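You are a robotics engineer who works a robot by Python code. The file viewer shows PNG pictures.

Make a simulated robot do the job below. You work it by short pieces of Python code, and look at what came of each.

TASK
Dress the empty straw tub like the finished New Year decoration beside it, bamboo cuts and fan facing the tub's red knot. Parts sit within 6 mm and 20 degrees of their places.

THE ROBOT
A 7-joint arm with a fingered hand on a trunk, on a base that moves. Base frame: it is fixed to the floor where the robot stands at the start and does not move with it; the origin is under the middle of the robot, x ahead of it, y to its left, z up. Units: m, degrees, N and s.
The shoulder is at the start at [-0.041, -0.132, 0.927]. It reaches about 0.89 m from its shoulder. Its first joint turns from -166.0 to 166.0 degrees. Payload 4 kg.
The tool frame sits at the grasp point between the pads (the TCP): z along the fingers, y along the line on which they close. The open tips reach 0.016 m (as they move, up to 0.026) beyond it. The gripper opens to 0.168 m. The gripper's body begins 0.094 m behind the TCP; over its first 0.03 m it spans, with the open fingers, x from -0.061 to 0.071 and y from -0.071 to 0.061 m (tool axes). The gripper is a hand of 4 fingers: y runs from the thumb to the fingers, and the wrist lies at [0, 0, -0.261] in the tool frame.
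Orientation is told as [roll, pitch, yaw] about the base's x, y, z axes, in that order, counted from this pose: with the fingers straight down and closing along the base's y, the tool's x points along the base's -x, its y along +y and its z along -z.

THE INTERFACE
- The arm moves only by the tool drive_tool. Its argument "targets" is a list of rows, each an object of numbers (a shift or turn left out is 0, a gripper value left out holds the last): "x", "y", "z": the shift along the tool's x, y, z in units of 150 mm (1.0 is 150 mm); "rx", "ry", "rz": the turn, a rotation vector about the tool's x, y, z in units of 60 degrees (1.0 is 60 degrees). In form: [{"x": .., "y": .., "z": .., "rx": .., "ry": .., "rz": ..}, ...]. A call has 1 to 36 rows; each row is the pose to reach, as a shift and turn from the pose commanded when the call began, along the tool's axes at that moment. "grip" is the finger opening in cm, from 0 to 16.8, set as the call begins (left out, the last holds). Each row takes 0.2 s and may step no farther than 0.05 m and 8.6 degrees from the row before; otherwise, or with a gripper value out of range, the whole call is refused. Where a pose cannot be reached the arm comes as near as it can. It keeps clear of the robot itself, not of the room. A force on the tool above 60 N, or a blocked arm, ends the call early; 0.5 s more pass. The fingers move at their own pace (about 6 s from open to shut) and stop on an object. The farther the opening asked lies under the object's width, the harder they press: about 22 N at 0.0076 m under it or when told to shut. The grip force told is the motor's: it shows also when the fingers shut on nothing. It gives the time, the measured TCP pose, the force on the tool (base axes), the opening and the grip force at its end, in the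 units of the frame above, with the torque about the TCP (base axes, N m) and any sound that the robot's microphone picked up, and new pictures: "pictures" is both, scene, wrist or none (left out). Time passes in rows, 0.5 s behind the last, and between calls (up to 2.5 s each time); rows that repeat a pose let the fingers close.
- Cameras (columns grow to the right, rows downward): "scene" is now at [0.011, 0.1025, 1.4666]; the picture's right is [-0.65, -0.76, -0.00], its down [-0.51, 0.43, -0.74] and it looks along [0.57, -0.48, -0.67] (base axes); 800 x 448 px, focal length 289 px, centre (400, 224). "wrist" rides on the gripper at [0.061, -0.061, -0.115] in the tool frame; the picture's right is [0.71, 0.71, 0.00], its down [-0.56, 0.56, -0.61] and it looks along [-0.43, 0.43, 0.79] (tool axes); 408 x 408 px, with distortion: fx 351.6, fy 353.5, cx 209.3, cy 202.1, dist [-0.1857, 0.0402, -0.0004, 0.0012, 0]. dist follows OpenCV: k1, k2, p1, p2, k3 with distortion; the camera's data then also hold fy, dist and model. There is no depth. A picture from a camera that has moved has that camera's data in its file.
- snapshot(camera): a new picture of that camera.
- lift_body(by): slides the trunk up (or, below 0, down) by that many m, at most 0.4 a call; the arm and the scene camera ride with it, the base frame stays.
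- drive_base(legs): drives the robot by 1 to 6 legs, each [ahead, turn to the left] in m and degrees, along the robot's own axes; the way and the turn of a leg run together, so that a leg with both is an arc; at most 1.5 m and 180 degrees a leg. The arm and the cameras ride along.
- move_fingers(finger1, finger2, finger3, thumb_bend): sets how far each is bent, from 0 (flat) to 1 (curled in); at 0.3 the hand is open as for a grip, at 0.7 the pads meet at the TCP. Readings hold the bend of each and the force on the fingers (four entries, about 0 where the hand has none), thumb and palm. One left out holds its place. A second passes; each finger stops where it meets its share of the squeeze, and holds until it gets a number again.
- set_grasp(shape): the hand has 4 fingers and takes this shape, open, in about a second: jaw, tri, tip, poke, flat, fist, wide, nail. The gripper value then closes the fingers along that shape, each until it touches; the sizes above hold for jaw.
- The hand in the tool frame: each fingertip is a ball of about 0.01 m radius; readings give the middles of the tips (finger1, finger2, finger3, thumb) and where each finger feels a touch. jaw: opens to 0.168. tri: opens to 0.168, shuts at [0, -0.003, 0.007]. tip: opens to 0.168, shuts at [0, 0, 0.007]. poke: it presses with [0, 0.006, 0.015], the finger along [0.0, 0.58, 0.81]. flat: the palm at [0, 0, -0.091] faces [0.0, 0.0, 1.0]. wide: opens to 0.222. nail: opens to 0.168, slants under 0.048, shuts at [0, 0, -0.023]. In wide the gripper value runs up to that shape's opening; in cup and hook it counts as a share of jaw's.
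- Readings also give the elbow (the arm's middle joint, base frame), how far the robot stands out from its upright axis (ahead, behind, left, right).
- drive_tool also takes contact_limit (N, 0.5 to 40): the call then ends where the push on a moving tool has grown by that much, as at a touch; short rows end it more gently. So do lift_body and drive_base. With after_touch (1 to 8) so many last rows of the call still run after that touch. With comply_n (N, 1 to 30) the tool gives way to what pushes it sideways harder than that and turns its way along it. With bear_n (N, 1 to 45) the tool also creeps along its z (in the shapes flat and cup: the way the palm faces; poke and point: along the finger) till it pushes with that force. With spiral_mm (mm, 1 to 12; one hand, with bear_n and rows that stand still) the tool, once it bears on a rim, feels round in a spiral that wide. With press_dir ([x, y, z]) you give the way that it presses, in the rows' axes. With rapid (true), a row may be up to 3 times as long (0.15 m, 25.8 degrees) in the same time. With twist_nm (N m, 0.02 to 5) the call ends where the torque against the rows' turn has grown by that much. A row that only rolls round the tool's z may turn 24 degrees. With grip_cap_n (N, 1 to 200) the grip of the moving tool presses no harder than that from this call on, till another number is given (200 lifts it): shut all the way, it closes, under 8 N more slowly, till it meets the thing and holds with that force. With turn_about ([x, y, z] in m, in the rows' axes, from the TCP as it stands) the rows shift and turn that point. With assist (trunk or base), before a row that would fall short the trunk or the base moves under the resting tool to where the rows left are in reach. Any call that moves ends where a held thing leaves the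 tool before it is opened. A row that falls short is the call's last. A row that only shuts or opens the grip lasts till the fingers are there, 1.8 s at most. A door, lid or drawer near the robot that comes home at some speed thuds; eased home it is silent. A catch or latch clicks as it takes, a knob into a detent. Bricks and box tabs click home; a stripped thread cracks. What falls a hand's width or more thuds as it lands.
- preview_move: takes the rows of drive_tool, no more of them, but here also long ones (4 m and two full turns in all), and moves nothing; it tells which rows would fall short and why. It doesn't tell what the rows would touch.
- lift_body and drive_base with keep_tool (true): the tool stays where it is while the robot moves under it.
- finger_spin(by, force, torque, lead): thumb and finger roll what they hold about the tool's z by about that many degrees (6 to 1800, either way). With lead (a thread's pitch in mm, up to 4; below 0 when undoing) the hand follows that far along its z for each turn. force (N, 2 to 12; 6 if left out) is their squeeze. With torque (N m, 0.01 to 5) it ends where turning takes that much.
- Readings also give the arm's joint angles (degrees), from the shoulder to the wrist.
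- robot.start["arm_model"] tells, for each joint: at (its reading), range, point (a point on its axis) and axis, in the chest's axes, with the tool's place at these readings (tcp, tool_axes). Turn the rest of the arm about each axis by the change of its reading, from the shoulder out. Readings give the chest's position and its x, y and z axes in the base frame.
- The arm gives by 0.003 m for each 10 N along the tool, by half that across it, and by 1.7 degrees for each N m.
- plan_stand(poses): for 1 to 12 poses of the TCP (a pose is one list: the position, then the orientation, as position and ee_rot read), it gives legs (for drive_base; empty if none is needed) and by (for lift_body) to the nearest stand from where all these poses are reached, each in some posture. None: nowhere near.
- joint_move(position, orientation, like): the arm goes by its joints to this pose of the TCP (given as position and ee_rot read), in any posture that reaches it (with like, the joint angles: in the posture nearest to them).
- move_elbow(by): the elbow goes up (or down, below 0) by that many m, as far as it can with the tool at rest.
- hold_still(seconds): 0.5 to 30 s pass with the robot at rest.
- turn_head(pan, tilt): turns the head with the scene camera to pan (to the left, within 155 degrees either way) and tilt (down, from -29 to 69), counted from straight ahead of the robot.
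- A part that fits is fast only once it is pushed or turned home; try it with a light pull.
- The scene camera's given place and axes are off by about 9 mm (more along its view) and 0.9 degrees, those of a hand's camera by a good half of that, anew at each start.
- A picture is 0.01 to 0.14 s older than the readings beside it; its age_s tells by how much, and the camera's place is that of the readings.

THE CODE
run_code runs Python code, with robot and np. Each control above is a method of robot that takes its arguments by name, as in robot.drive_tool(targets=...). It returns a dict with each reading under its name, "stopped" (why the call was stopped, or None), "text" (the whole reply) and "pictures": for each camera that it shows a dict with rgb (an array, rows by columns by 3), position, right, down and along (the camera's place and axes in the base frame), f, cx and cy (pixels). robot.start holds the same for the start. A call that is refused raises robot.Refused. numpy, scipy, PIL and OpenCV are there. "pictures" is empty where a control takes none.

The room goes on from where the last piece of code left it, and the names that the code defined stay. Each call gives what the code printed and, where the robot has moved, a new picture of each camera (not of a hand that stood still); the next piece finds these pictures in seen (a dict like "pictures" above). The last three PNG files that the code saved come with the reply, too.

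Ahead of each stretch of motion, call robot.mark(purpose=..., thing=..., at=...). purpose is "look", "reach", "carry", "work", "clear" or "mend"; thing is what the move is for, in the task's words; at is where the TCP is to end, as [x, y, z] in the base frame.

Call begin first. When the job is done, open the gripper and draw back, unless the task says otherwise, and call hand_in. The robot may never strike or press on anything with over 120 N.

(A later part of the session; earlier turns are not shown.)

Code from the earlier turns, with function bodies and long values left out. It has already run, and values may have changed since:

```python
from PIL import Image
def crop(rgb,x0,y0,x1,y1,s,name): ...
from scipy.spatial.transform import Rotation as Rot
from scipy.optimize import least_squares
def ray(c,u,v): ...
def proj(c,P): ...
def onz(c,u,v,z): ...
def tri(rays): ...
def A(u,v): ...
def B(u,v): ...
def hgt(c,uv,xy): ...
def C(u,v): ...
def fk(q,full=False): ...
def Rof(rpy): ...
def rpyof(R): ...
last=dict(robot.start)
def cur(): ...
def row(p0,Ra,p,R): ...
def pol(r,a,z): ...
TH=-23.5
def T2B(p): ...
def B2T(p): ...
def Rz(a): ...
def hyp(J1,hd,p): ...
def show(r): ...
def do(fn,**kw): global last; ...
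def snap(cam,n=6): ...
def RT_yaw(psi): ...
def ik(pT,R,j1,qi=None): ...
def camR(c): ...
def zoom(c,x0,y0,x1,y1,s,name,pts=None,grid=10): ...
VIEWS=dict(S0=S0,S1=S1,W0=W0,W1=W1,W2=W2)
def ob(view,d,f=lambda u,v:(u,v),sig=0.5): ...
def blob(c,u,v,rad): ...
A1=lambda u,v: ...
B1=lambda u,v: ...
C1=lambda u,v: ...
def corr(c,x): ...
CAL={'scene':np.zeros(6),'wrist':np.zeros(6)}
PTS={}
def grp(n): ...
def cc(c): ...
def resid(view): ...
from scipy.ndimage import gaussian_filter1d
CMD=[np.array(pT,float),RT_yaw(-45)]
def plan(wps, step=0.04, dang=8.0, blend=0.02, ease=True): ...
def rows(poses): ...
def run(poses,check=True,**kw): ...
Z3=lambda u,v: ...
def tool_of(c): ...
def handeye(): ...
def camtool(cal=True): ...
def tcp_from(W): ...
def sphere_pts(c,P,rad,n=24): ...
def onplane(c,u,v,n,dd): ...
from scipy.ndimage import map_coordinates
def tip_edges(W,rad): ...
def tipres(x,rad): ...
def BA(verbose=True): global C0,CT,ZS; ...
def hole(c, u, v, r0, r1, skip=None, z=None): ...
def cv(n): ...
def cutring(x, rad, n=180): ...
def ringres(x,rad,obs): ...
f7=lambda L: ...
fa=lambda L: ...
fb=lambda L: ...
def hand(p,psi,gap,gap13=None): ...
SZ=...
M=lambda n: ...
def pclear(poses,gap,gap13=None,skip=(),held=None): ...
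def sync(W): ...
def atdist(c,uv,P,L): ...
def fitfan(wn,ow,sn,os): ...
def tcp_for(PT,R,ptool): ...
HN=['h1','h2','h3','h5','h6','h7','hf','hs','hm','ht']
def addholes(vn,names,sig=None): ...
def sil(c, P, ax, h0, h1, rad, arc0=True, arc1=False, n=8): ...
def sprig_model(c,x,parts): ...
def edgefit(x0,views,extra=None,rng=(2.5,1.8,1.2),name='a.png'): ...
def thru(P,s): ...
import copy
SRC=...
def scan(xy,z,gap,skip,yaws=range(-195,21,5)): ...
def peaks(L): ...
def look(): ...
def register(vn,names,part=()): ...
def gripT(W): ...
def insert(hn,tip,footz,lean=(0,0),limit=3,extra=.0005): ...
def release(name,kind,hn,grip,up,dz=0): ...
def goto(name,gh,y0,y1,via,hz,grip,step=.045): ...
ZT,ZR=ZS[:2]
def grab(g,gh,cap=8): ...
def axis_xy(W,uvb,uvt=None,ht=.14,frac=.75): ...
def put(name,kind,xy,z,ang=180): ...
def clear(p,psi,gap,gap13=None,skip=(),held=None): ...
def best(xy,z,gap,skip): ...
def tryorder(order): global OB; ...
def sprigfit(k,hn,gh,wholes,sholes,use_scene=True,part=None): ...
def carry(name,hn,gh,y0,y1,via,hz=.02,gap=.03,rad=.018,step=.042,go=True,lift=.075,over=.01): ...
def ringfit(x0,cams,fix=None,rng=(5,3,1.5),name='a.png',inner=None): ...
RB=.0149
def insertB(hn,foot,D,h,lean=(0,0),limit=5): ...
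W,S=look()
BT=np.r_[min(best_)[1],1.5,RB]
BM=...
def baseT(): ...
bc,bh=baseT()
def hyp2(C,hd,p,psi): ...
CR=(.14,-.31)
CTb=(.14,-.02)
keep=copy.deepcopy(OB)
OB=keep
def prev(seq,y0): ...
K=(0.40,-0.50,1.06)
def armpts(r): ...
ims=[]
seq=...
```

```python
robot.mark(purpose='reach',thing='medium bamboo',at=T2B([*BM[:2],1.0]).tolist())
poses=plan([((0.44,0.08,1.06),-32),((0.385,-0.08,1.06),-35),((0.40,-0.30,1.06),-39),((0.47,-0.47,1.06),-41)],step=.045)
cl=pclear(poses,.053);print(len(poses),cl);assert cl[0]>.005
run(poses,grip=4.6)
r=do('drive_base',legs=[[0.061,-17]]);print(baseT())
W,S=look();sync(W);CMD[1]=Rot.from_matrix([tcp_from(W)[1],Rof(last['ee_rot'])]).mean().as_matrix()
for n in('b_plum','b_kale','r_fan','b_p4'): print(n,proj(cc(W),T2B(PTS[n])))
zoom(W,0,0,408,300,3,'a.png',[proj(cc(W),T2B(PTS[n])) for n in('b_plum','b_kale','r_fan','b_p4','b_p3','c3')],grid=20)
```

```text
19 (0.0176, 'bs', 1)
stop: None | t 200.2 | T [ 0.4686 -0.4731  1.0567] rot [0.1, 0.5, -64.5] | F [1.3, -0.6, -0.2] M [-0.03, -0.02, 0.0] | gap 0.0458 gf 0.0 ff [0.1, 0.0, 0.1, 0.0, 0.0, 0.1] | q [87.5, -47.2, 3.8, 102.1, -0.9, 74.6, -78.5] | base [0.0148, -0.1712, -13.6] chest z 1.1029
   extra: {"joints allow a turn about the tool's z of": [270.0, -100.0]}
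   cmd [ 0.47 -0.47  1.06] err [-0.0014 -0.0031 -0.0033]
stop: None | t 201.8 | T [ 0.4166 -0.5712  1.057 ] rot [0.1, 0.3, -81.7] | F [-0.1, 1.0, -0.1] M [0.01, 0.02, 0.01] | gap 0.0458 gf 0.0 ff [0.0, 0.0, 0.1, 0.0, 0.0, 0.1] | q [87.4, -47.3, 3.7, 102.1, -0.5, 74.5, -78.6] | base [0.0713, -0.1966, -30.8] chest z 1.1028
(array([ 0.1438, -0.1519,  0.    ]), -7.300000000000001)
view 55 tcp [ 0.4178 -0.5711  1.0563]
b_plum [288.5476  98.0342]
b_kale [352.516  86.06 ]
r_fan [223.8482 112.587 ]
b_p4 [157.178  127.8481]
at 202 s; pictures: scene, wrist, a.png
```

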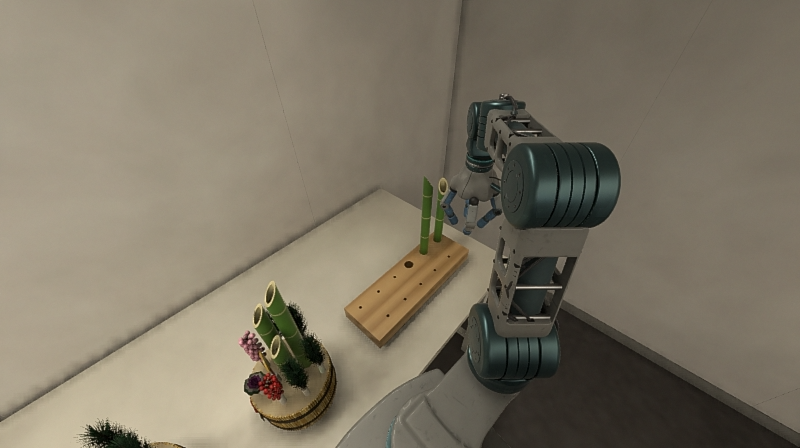

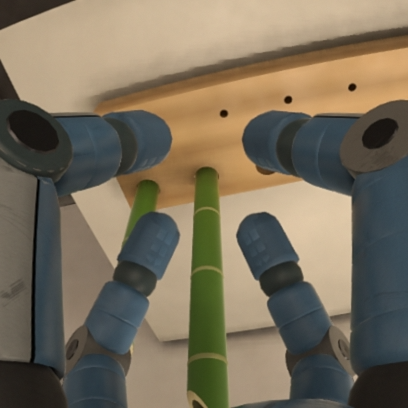

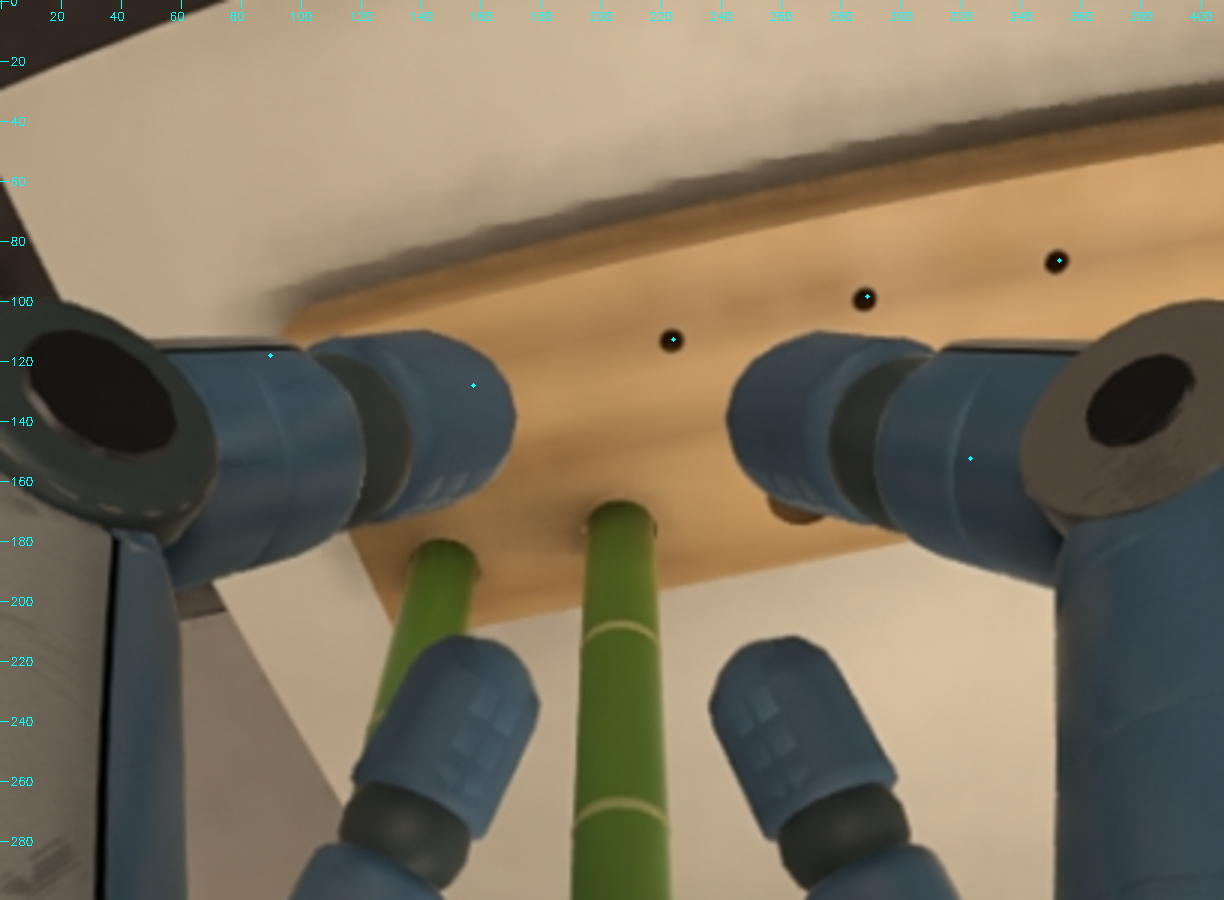

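```python
poses=plan([((0.48,-0.685,1.082),-58),((*BM[:2],1.08),-58)],step=.03,blend=.015)
cl=pclear(poses,.046);print(len(poses),cl);assert cl[0]>.005
run(poses);W,S=look()
fixb=lambda z:(lambda y:(y[[2,4,5]]-[z,1.5,RB])/[.001,.02,.00005])
b2=ringfit(BM,[cc(W)],fixb(BM[2]),rng=(9,5,3,1.5))
```

```text
10 (0.0196, 'bm', 9)
stop: None | t 204.2 | T [ 0.5775 -0.6884  1.0805] rot [0.2, 0.2, -81.8] | F [0.2, -0.6, -0.3] M [0.01, -0.01, -0.01] | gap 0.0458 gf 0.0 ff [0.0, 0.0, 0.1, 0.1, 0.0, 0.1] | q [58.0, -14.2, 44.4, 37.5, 0.9, 98.3, -83.7] | base [0.0711, -0.1965, -30.8] chest z 1.1031
   extra: {"joints allow a turn about the tool's z of": [260.0, -90.0]}
   cmd [ 0.5773 -0.6875  1.08  ] err [ 0.0002 -0.0009  0.0005]
view 56 tcp [ 0.5762 -0.6877  1.0802]
[  0.5783  -0.6893   1.026  140.6661   1.4955   0.0149] [0.0004 0.0001 0.0009 1.4102 0.0172 0.0001] 0.31
at 204 s; pictures: scene, wrist, a.png
```

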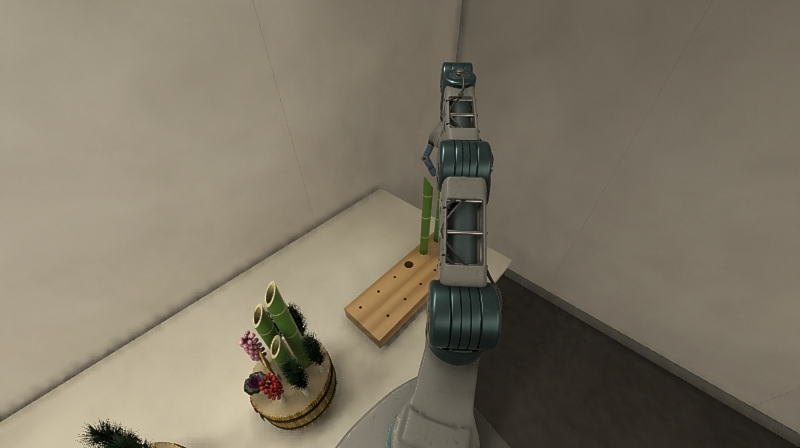

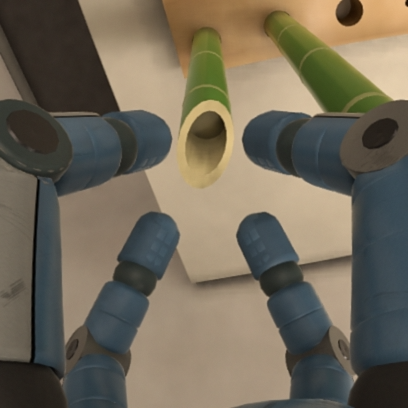

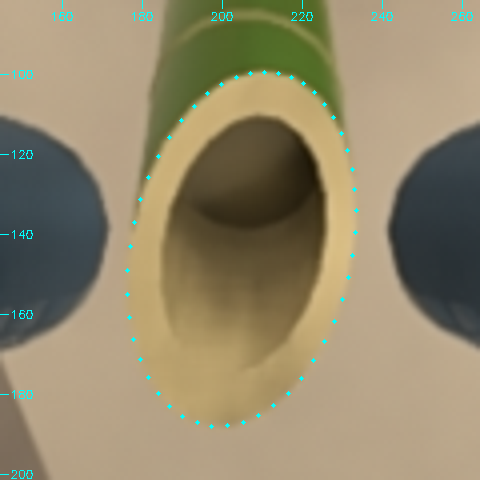

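```python
BM=b2;put('bm','bm',BM,ZR,141)
grab(b2[:2],.2145,cap=14);W,S=look()
G=gripT(W);b3=ringfit(np.r_[G[:2],BM[2:]],[cc(W)],lambda y:(y[[4,5]]-[1.5,RB])/[.05,.00005])
```

```text
stop: None | t 206.0 | T [ 0.5786 -0.688   1.002 ] rot [0.2, 0.2, -81.8] | F [-0.7, 0.2, 0.1] M [0.0, 0.03, -0.01] | gap 0.0458 gf 0.0 ff [0.0, 0.0, 0.0, 0.0, 0.1, 0.0] | q [58.9, -15.2, 41.6, 57.6, -0.8, 80.9, -81.9] | base [0.0712, -0.1966, -30.8] chest z 1.1023
   extra: {"joints allow a turn about the tool's z of": [310.0, -140.0]}
   cmd [ 0.5783 -0.6893  1.0025] err [ 0.0003  0.0013 -0.0005]
stop: None | t 207.4 | T [ 0.5785 -0.6879  1.002 ] rot [0.2, 0.2, -81.8] | F [-0.7, 0.0, 0.7] M [-0.01, 0.0, -0.01] | gap 0.0263 gf 14.0 ff [13.0, 12.7, 13.6, 0.0, 12.4, 0.0] | q [58.9, -15.2, 41.6, 57.7, -0.9, 80.9, -81.9] | base [0.0712, -0.1966, -30.8] chest z 1.1023
   extra: {'mean force': [-0.04, -0.19, 0.16], 'touch': [[0.014, 0.0004, 0.0065], [-0.0002, 0.0145, 0.0057], [-0.0159, 0.0, 0.0066], [-0.001, -0.0144, 0.0059]], "joints allow a turn about the tool's z of": [310.0, -140.0]}
[[0.0212, -0.0007, 0.0062], [0.0004, 0.0222, 0.0063], [-0.0221, 0.0003, 0.0068], [-0.0003, -0.0215, 0.0058]] [0.65, 0.64, 0.64, 0.63]
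view 57 tcp [ 0.5781 -0.6884  1.0017]
[  0.579   -0.6894   1.0255 140.8075   1.4875   0.0149] [0.0004 0.0001 0.0004 0.5052 0.011  0.0001] 0.44
at 207 s; pictures: scene, wrist, a.png
```

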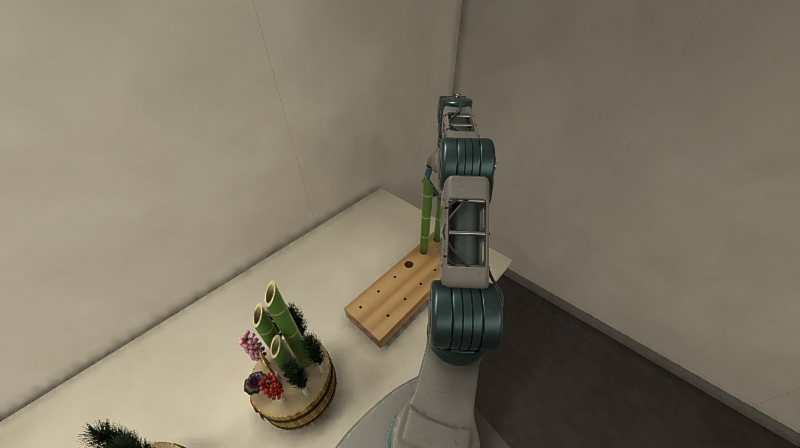

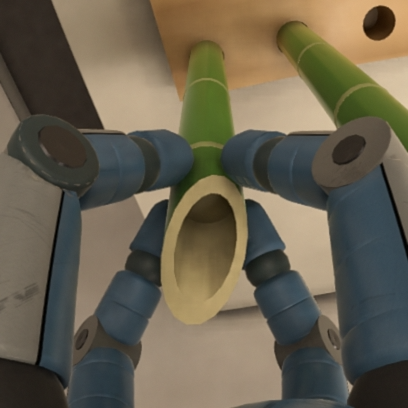

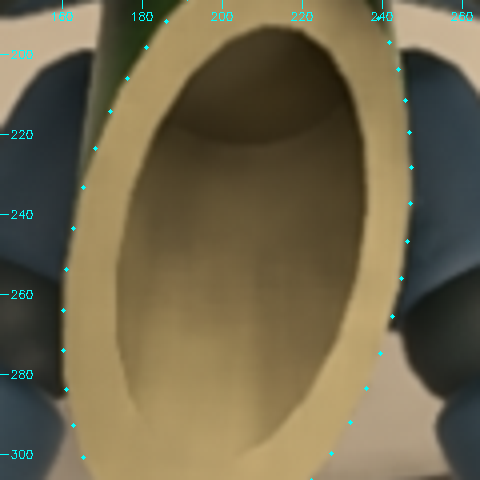

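```python
sync(W);c=CMD[0].copy();y1=-18.3
robot.mark(purpose='carry',thing='medium bamboo',at=T2B([*PTS['hm'][:2],1.044]).tolist())
poses=plan([(c+[0,0,.082],-58),((0.485,-0.675,1.10),-58),((0.485,-0.55,1.16),-52),((0.68,-0.28,1.17),-40),((0.70,0.0,1.17),-28),((0.685,0.19,1.14),y1),((0.662,0.244,1.128),y1)],step=.044,blend=.014)
cl=pclear(poses,.03,None,('bm',),[(0,.24,.015)]);print(len(poses),cl);assert cl[0]>.005
print([np.round(p,4) for p,_ in poses[:5]])
r=run(poses)
do('turn_head',pan=22,tilt=52)
W,S=look();print(r['fingertips'])
zoom(W,60,0,360,200,4,'a.png',[proj(cc(W),T2B(PTS[n])) for n in HN],grid=20)
m=proj(cc(S),T2B(PTS['ht']+[0,0,.06])).astype(int);zoom(S,m[0]-75,m[1]-85,m[0]+75,m[1]+65,8,'b.png',[proj(cc(S),T2B(PTS[n])) for n in HN+['h4']])
```

```text
29 (0.0152, 'bt', 1)
[array([ 0.5783, -0.6882,  1.0165]), array([ 0.5783, -0.6882,  1.0457]), array([ 0.5696, -0.687 ,  1.0821]), array([ 0.53  , -0.6814,  1.0922]), array([ 0.4917, -0.6719,  1.1008])]
stop: None | t 213.7 | T [0.6638 0.244  1.1277] rot [-0.2, 0.1, -41.8] | F [-0.5, 0.0, -0.9] M [0.01, 0.05, 0.0] | gap 0.0269 gf 14.3 ff [13.2, 12.7, 14.5, 0.0, 12.6, 0.0] | q [-31.8, -22.5, 36.9, 40.3, 0.3, 103.0, -24.8] | base [0.0712, -0.1966, -30.8] chest z 1.103
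   extra: {'touch': [[0.0145, 0.0004, 0.0067], [-0.0002, 0.0151, 0.0057], [-0.0156, 0.0007, 0.0066], [-0.0013, -0.0144, 0.0058]], "joints allow a turn about the tool's z of": [210.0, -150.0]}
   cmd [0.662 0.244 1.128] err [ 0.0018  0.     -0.0003]
stop: None | t 215.4 | T [0.6645 0.2438 1.1289] rot [-0.2, 0.1, -41.8] | F [0.3, 0.0, -0.5] M [0.0, 0.01, -0.02] | gap 0.0269 gf 14.0 ff [13.1, 12.7, 14.6, 0.0, 12.6, 0.2] | q [-31.8, -22.4, 37.0, 40.0, 0.5, 103.2, -25.1] | base [0.0712, -0.1966, -30.8] chest z 1.103
   extra: {'touch': [[0.0139, -0.0006, 0.0067], [0.0001, 0.0145, 0.0061], [-0.0154, 0.0004, 0.0062], [-0.0015, -0.0149, 0.0058]]}
view 58 tcp [0.6642 0.2466 1.1279]
[[0.0212, -0.0007, 0.0062], [0.0004, 0.0222, 0.0063], [-0.0219, -0.0001, 0.0058], [-0.0003, -0.0215, 0.0058]]
at 215 s; pictures: scene, wrist, a.png, b.png
```

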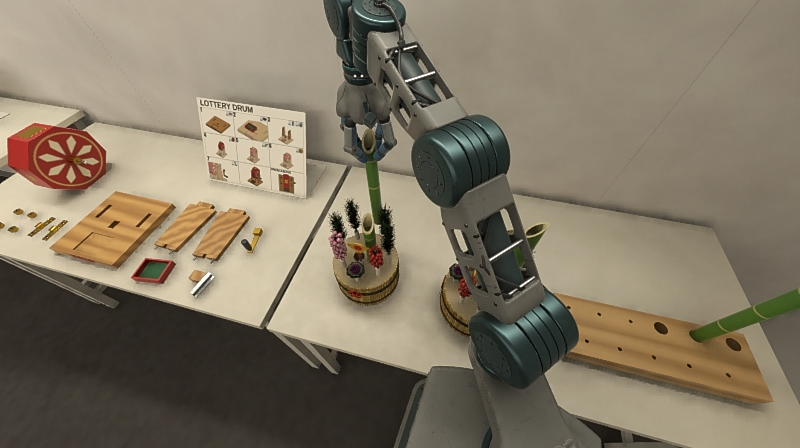

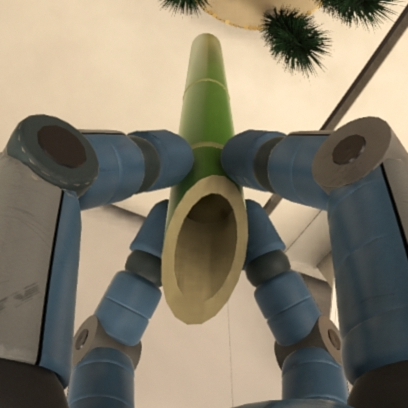

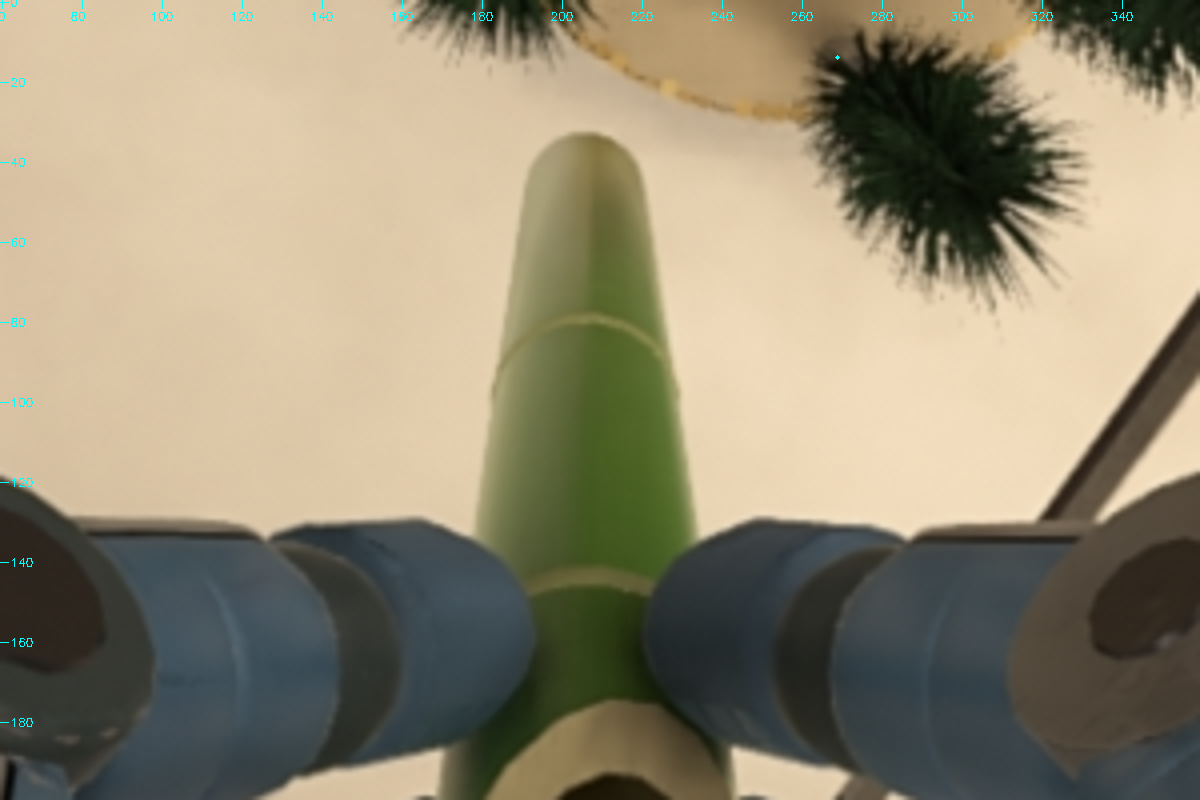

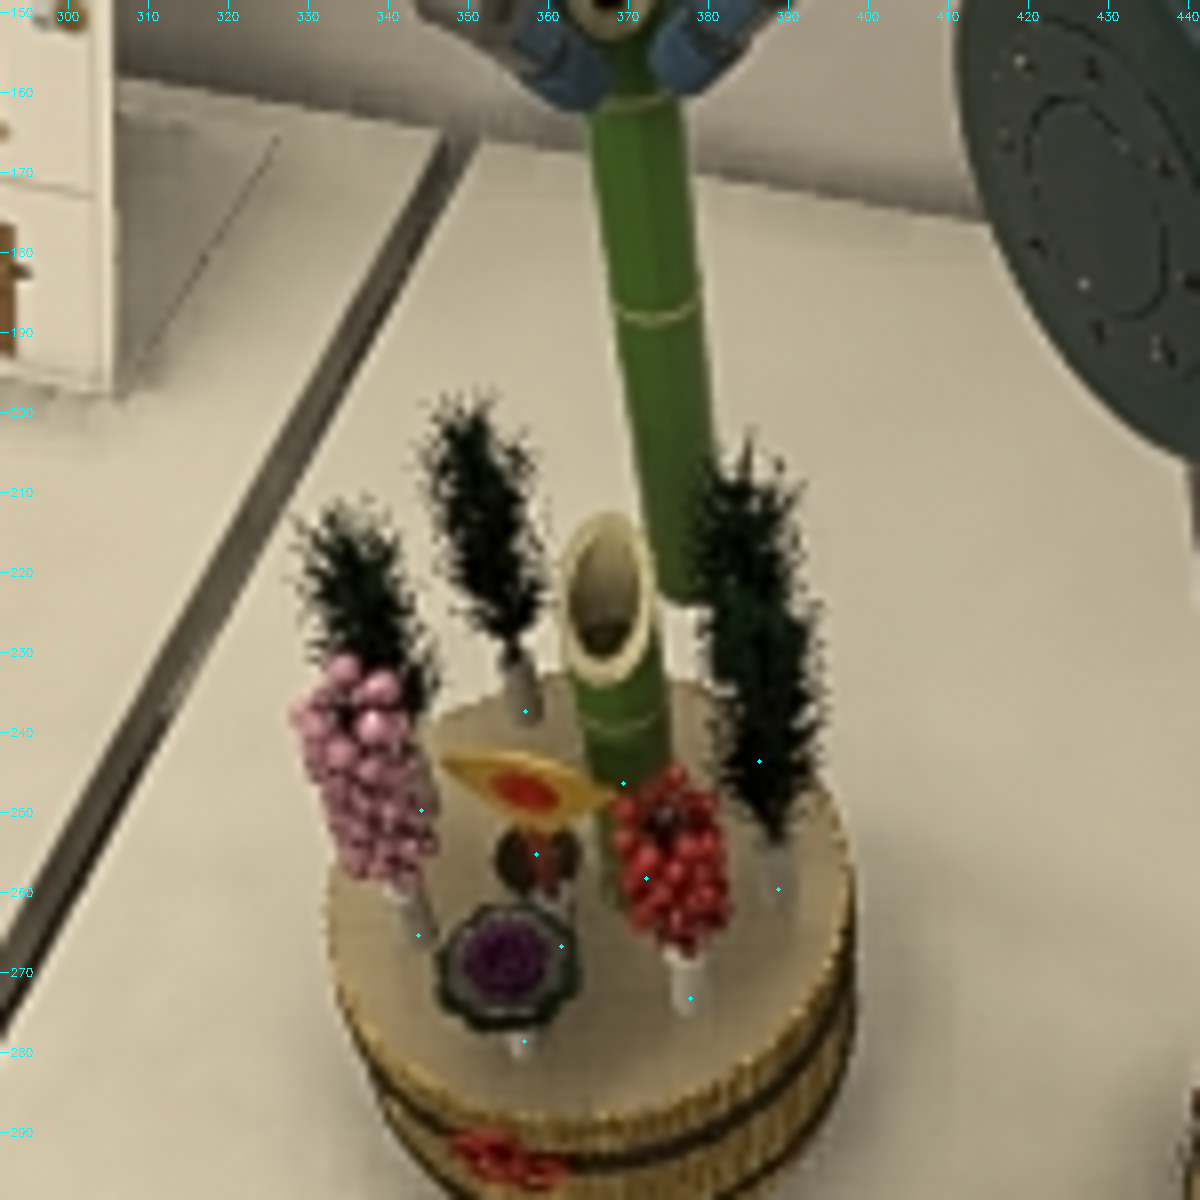

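```python
G=gripT(W);print(G)
x=edgefit([G[0],G[1],.874,0,0],[(cc(W),[(0,.01,RB,True,False,5),(.02,.19,RB,False,False,12)]),(cc(S),[(.07,.22,RB,False,False,10)])],lambda x:np.r_[thru(G,.001)(x),(x[2]-.874)/.002],rng=(5,3,2,1.5))
off=x[:2]-tcp_from(W)[0][:2];print('foot offset',off)
sync(W);o=np.r_[off*.7,0]
poses=plan([(np.array(p)-o,None) for p in[(0.64,0.2442,1.126),(0.606,0.2445,1.125),(0.585,0.251,1.124),(*PTS['hm'][:2],1.122)]],step=.012,blend=.005)
cl=pclear([(p+o,R) for p,R in poses],.03,None,('bm',),[(0,.24,.015)]);print(len(poses),cl)
assert cl[0]>.005 and np.linalg.norm(off)<.006
r=run(poses);W,S=look()
zoom(W,90,0,330,160,5,'a.png',[proj(cc(W),T2B(PTS[n])) for n in HN],grid=20)
zoom(S,300,150,420,300,8,'b.png',[proj(cc(S),T2B(PTS[n])) for n in HN+['h4']])
```

```text
[0.6647 0.2468 1.1219]
sleeve foot [0.666  0.2439 0.8746] lean deg [-0.0815  0.5377] sd [0.0003 0.0002 0.0018 0.0031 0.0017] rms 0.92 tip [0.666  0.2435 0.8386]
foot offset [ 0.0017 -0.0027]
12 (0.0058, 'p2', 7)
stop: None | t 218.2 | T [0.5512 0.265  1.1216] rot [-0.1, 0.1, -41.8] | F [0.5, -0.6, -0.6] M [0.01, -0.01, -0.01] | gap 0.0265 gf 14.1 ff [13.6, 12.8, 14.7, 0.0, 12.0, 0.0] | q [-26.5, -43.5, 22.3, 64.3, 2.6, 93.5, -11.5] | base [0.0712, -0.1966, -30.8] chest z 1.103
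   extra: {'touch': [[0.014, -0.0002, 0.0054], [-0.0004, 0.0146, 0.0059], [-0.0158, 0.0002, 0.0059], [-0.0011, -0.0157, 0.0062]], "joints allow a turn about the tool's z of": [220.0, -160.0]}
   cmd [0.5523 0.2658 1.122 ] err [-0.0012 -0.0009 -0.0004]
view 59 tcp [0.5498 0.2665 1.1238]
at 218 s; pictures: scene, wrist, a.png, b.png
```

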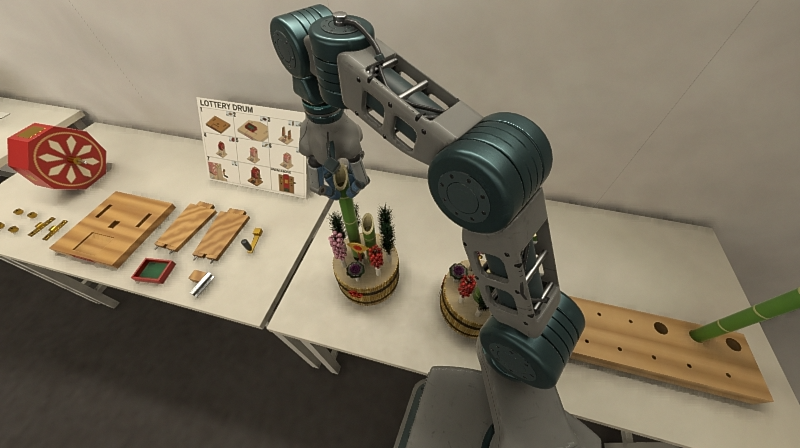

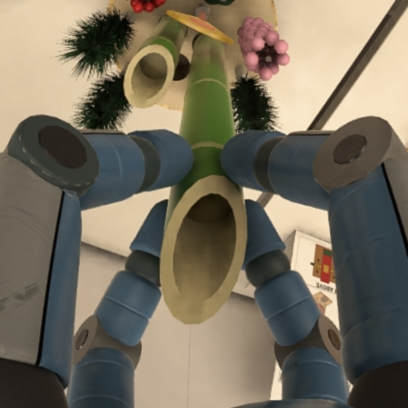

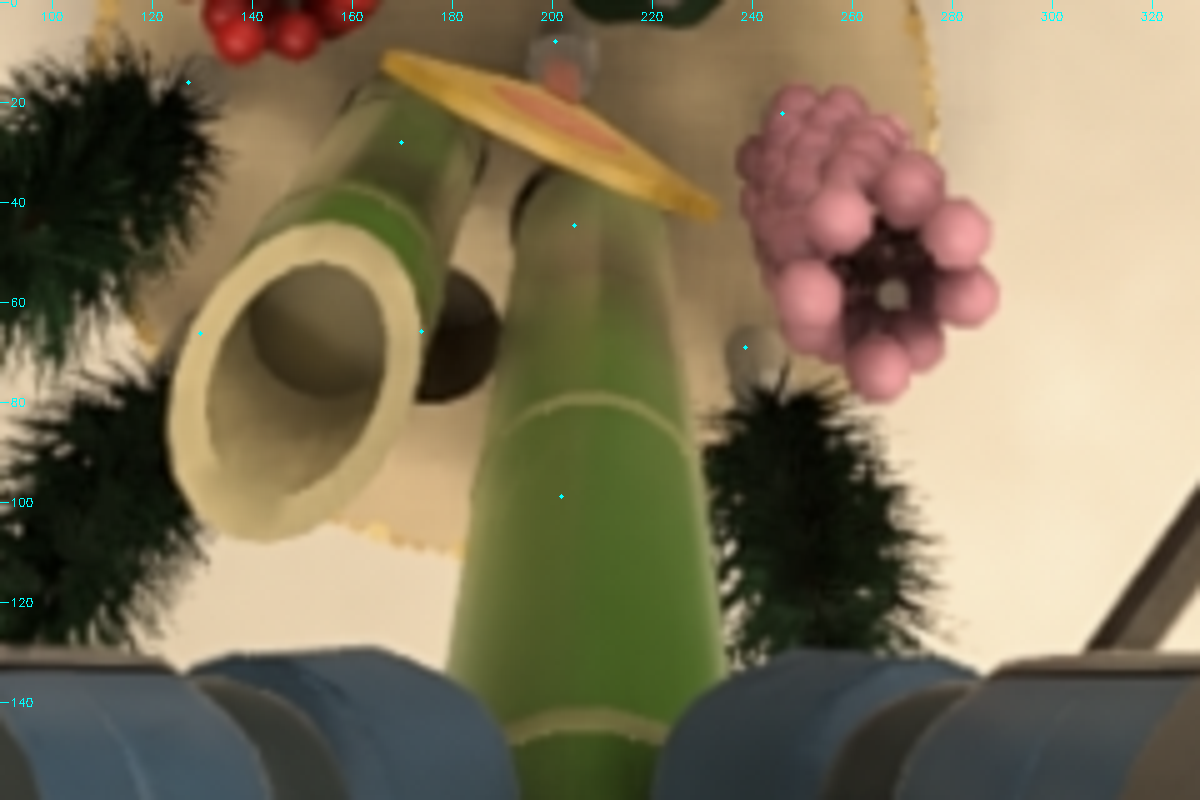

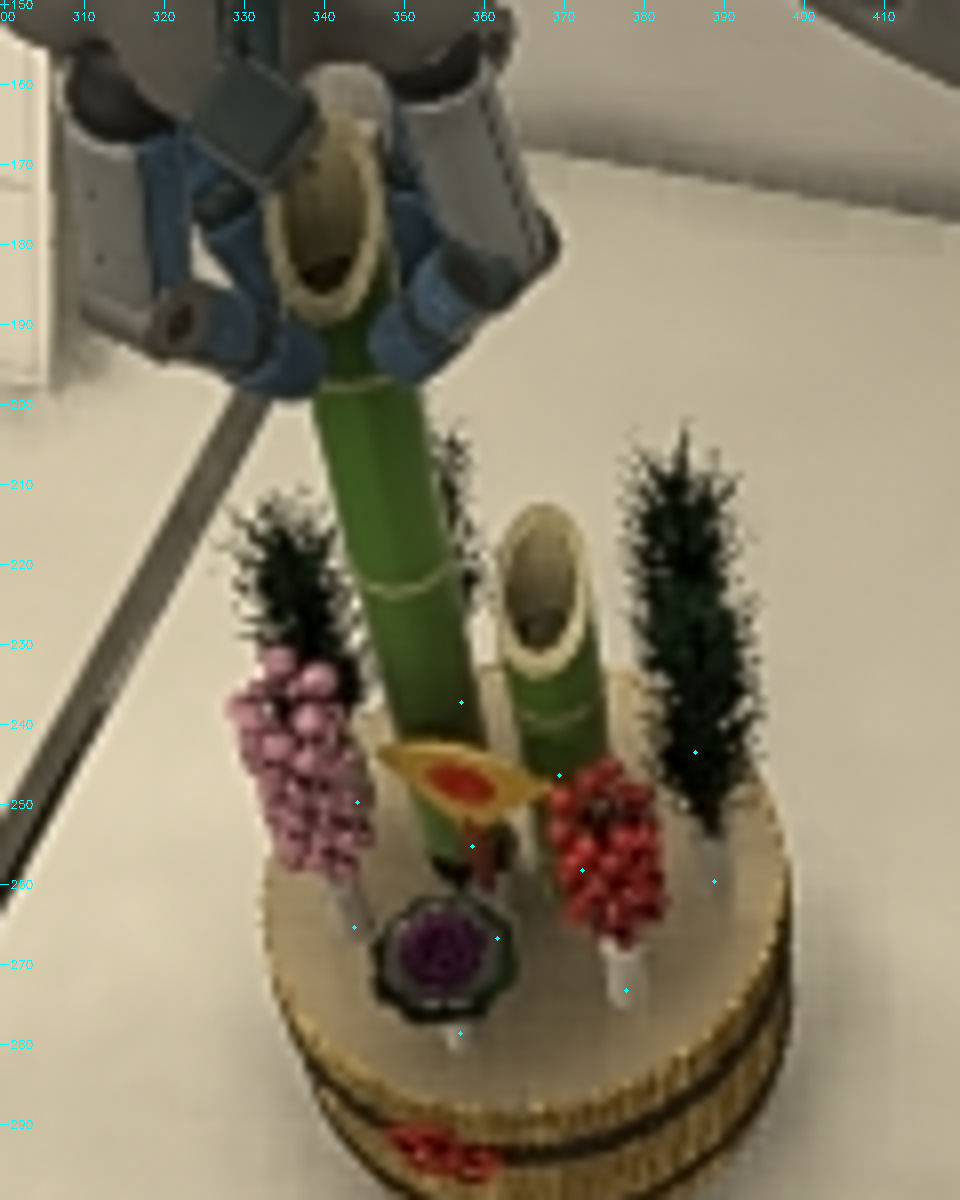

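```python
def arcreg(c,arcs,RH=.0157,name='c.png'):
    e=np.zeros(6);g=c['rgb'].astype(float)[:,:,:2].mean(2)
    X=np.array([T2B(PTS[n]+RH*np.array([np.cos(a),np.sin(a),0])) for n,_,_ in arcs for a in np.linspace(0,2*np.pi,60,endpoint=False)]);Cn=np.repeat([T2B(PTS[n]) for n,_,_ in arcs],60,0)
    c2=cc(c);d=proj(c2,X)-proj(c2,Cn);an=np.degrees(np.arctan2(d[:,1],d[:,0]));lo=np.repeat([a[1] for a in arcs],60);hi=np.repeat([a[2] for a in arcs],60)
    k=((an-lo)%360)<(hi-lo);X=X[k];nn=d[k]/np.linalg.norm(d[k],axis=1)[:,None]
    for R_ in(4,2,1.5):
        uv=proj(corr(c,CAL[c['cam']]+e),X);s=np.arange(-R_-1,R_+1.01,.1);U=uv[:,None]+s[None,:,None]*nn[:,None]
        G=gaussian_filter1d(map_coordinates(g,[U[...,1],U[...,0]],order=3),3,axis=1,order=1)[:,10:-10];i=G.argmax(1);E=U[np.arange(len(i)),i+10];w=np.clip(G.max(1)/2.5,0,1)
        f=least_squares(lambda e:np.r_[((proj(corr(c,CAL[c['cam']]+e),X)-E)*nn).sum(1)*w/.25,e/([.001]*3+[.0015]*3)],e,x_scale=.001,loss='soft_l1');e=f.x
    c3=corr(c,CAL[c['cam']]+e);print(np.round(f.fun,1));uv=proj(c3,X);m=np.clip(uv.mean(0).astype(int),50,358);zoom(c,m[0]-50,m[1]-50,m[0]+50,m[1]+50,9,name,uv);return c3
cw=arcreg(W,[('ht',-60,85),('hm',185,235)])
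def transfer(x,ca,cb):
    # same place in the hand: carry a fitted axis from one hand picture to another
    f=lambda P:B2T(cb['position']+camR(cb)@camR(ca).T@(T2B(P)-ca['position']))
    a=f(x[:3]);b=f(x[:3]+.1*np.r_[x[3:],1]);return np.r_[a,(b-a)[:2]/(b-a)[2]]
x58=edgefit(x,[(cc(VIEWS['W58']),[(0,.01,RB,True,False,7),(.02,.19,RB,False,False,12)])],lambda y:np.r_[thru(gripT(VIEWS['W58']),.0007)(y),(y[2]-.8745)/.001],name='b.png')
x2=transfer(x58,cc(VIEWS['W58']),cw);print(x2,PTS['hm'])
a=zoom(cw,160,15,260,145,6,None,sprig_model(cw,x2,[(0,.19,RB,True,False,10)])[0]);b=zoom(cc(S),325,200,385,265,12,None,sprig_model(cc(S),x2,[(0,.2,RB,True,False,10)])[0]);Image.fromarray(np.hstack([a,b])).save('a.png')
```

```text
[-0.  -0.4  0.7  0.3  0.3  0.3  0.3 -0.1  0.3  0.7  0.3  1.1  0.8  1.3
  1.2 -0.  -0.   0.4  0.4 -0.4 -0.  -0.   0.   0.   0.   0.1  0.5  1.3
  1.7  0.9  1.3  0.9  0.9 -1.1 -0.3 -1.5  0.3  0.1 -2.9]
sleeve foot [0.6659 0.2438 0.8746] lean deg [-0.0742  0.5569] sd [0.0002 0.0001 0.001  0.0027 0.0015] rms 0.48 tip [0.6659 0.2435 0.8386]
[ 0.5509  0.2625  0.8714 -0.0016  0.0091] [0.5535 0.2639 0.8489]
at 218 s; pictures: c.png, b.png, a.png
```

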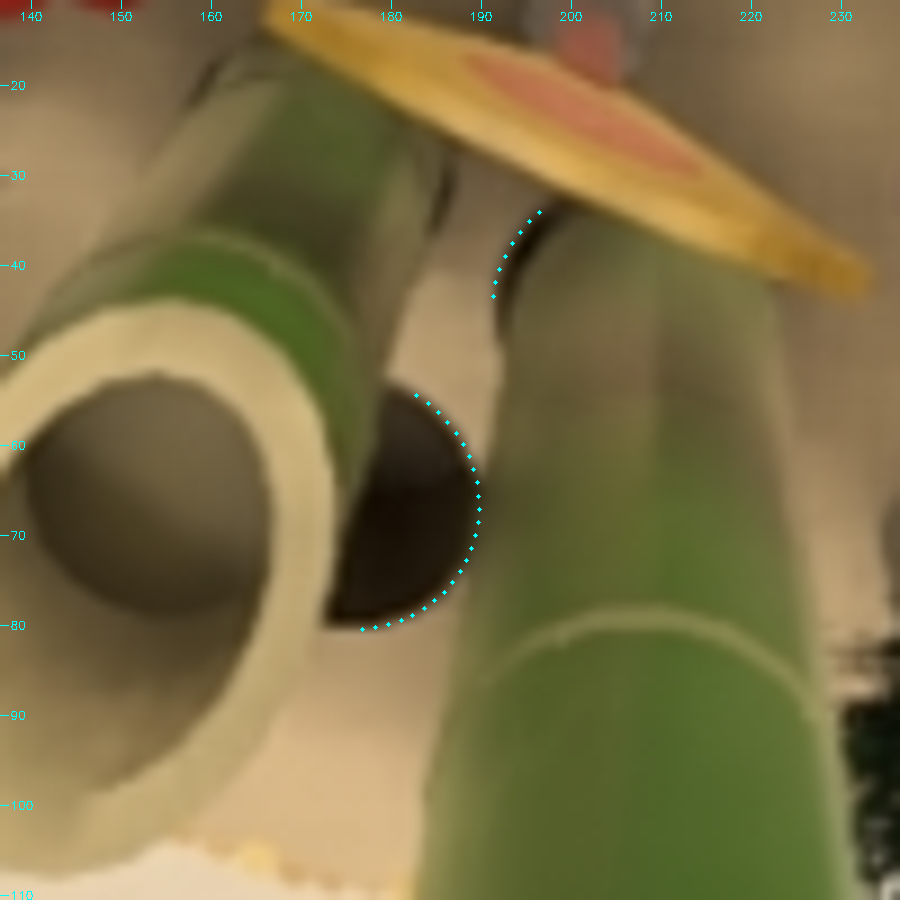

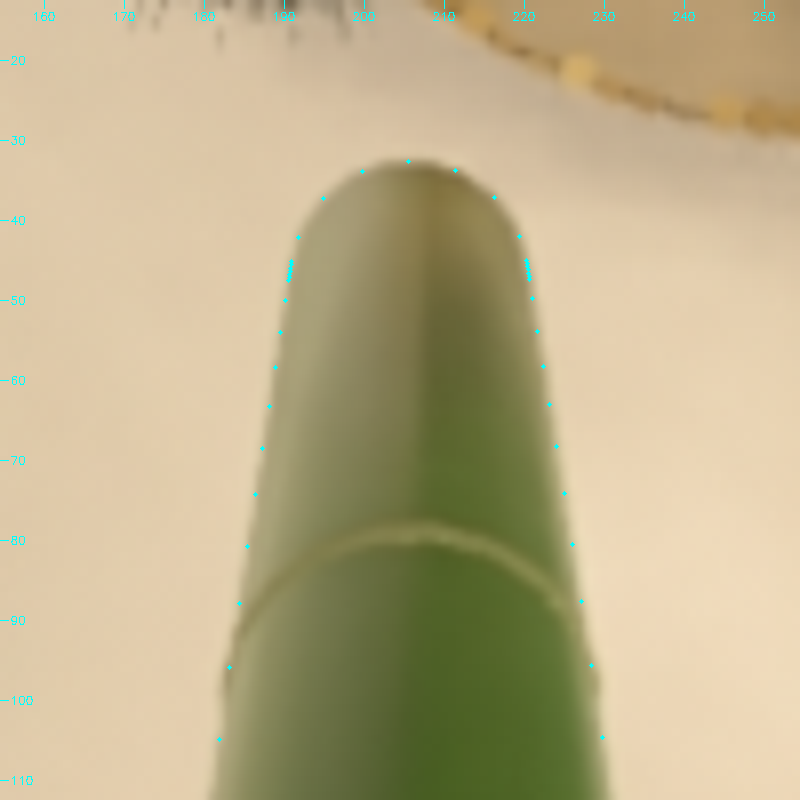

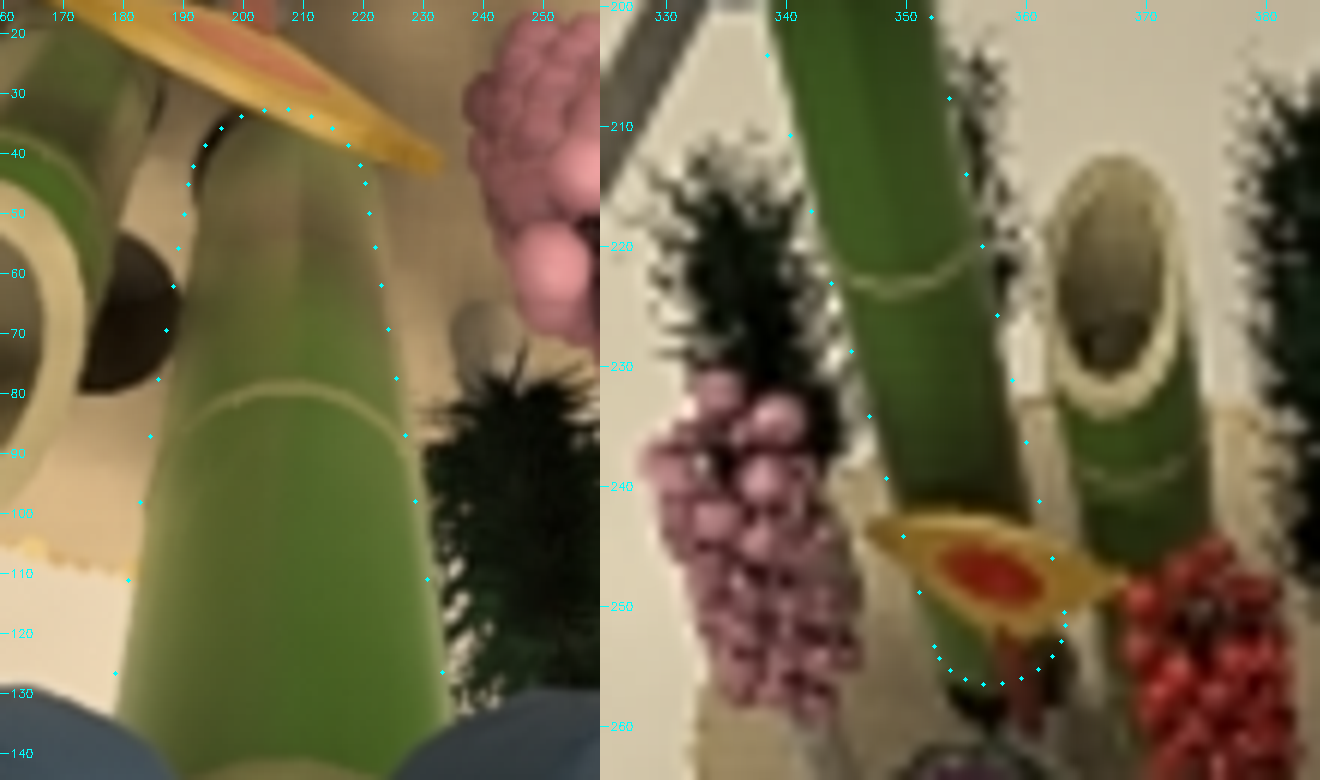

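```python
dv=B2T(cw['along'])[:2];dv/=np.linalg.norm(dv);Gm=x2[:3]+.247*np.r_[x2[3:],1]
x3=edgefit(x2,[(cw,[(0.0,.19,RB,False,False,24)])],lambda y:np.r_[thru(Gm,.0004)(y),(y[2]-x2[2])/.0005,((y[:2]-x2[:2])@dv)/.0003],rng=(3,2,1.5),name='b.png')
a=zoom(cc(VIEWS['W58']),170,20,240,160,7,None);b=zoom(cw,170,20,240,160,7,None,sprig_model(cw,x3,[(0,.19,RB,True,False,10)])[0]);Image.fromarray(np.hstack([a,b])).save('a.png');print(PTS['hm'])
a=zoom(VIEWS['S58'],320,190,405,290,8,None);b=zoom(S,320,190,405,290,8,None);Image.fromarray(np.hstack([a,b])).save('c.png')
```

```text
sleeve foot [0.5498 0.2644 0.8714] lean deg [-0.0145  0.0623] sd [0.0003 0.0002 0.0005 0.0026 0.0015] rms 1.28 tip [0.5498 0.2643 0.8354]
[0.5535 0.2639 0.8489]
at 218 s; pictures: b.png, a.png, c.png
```

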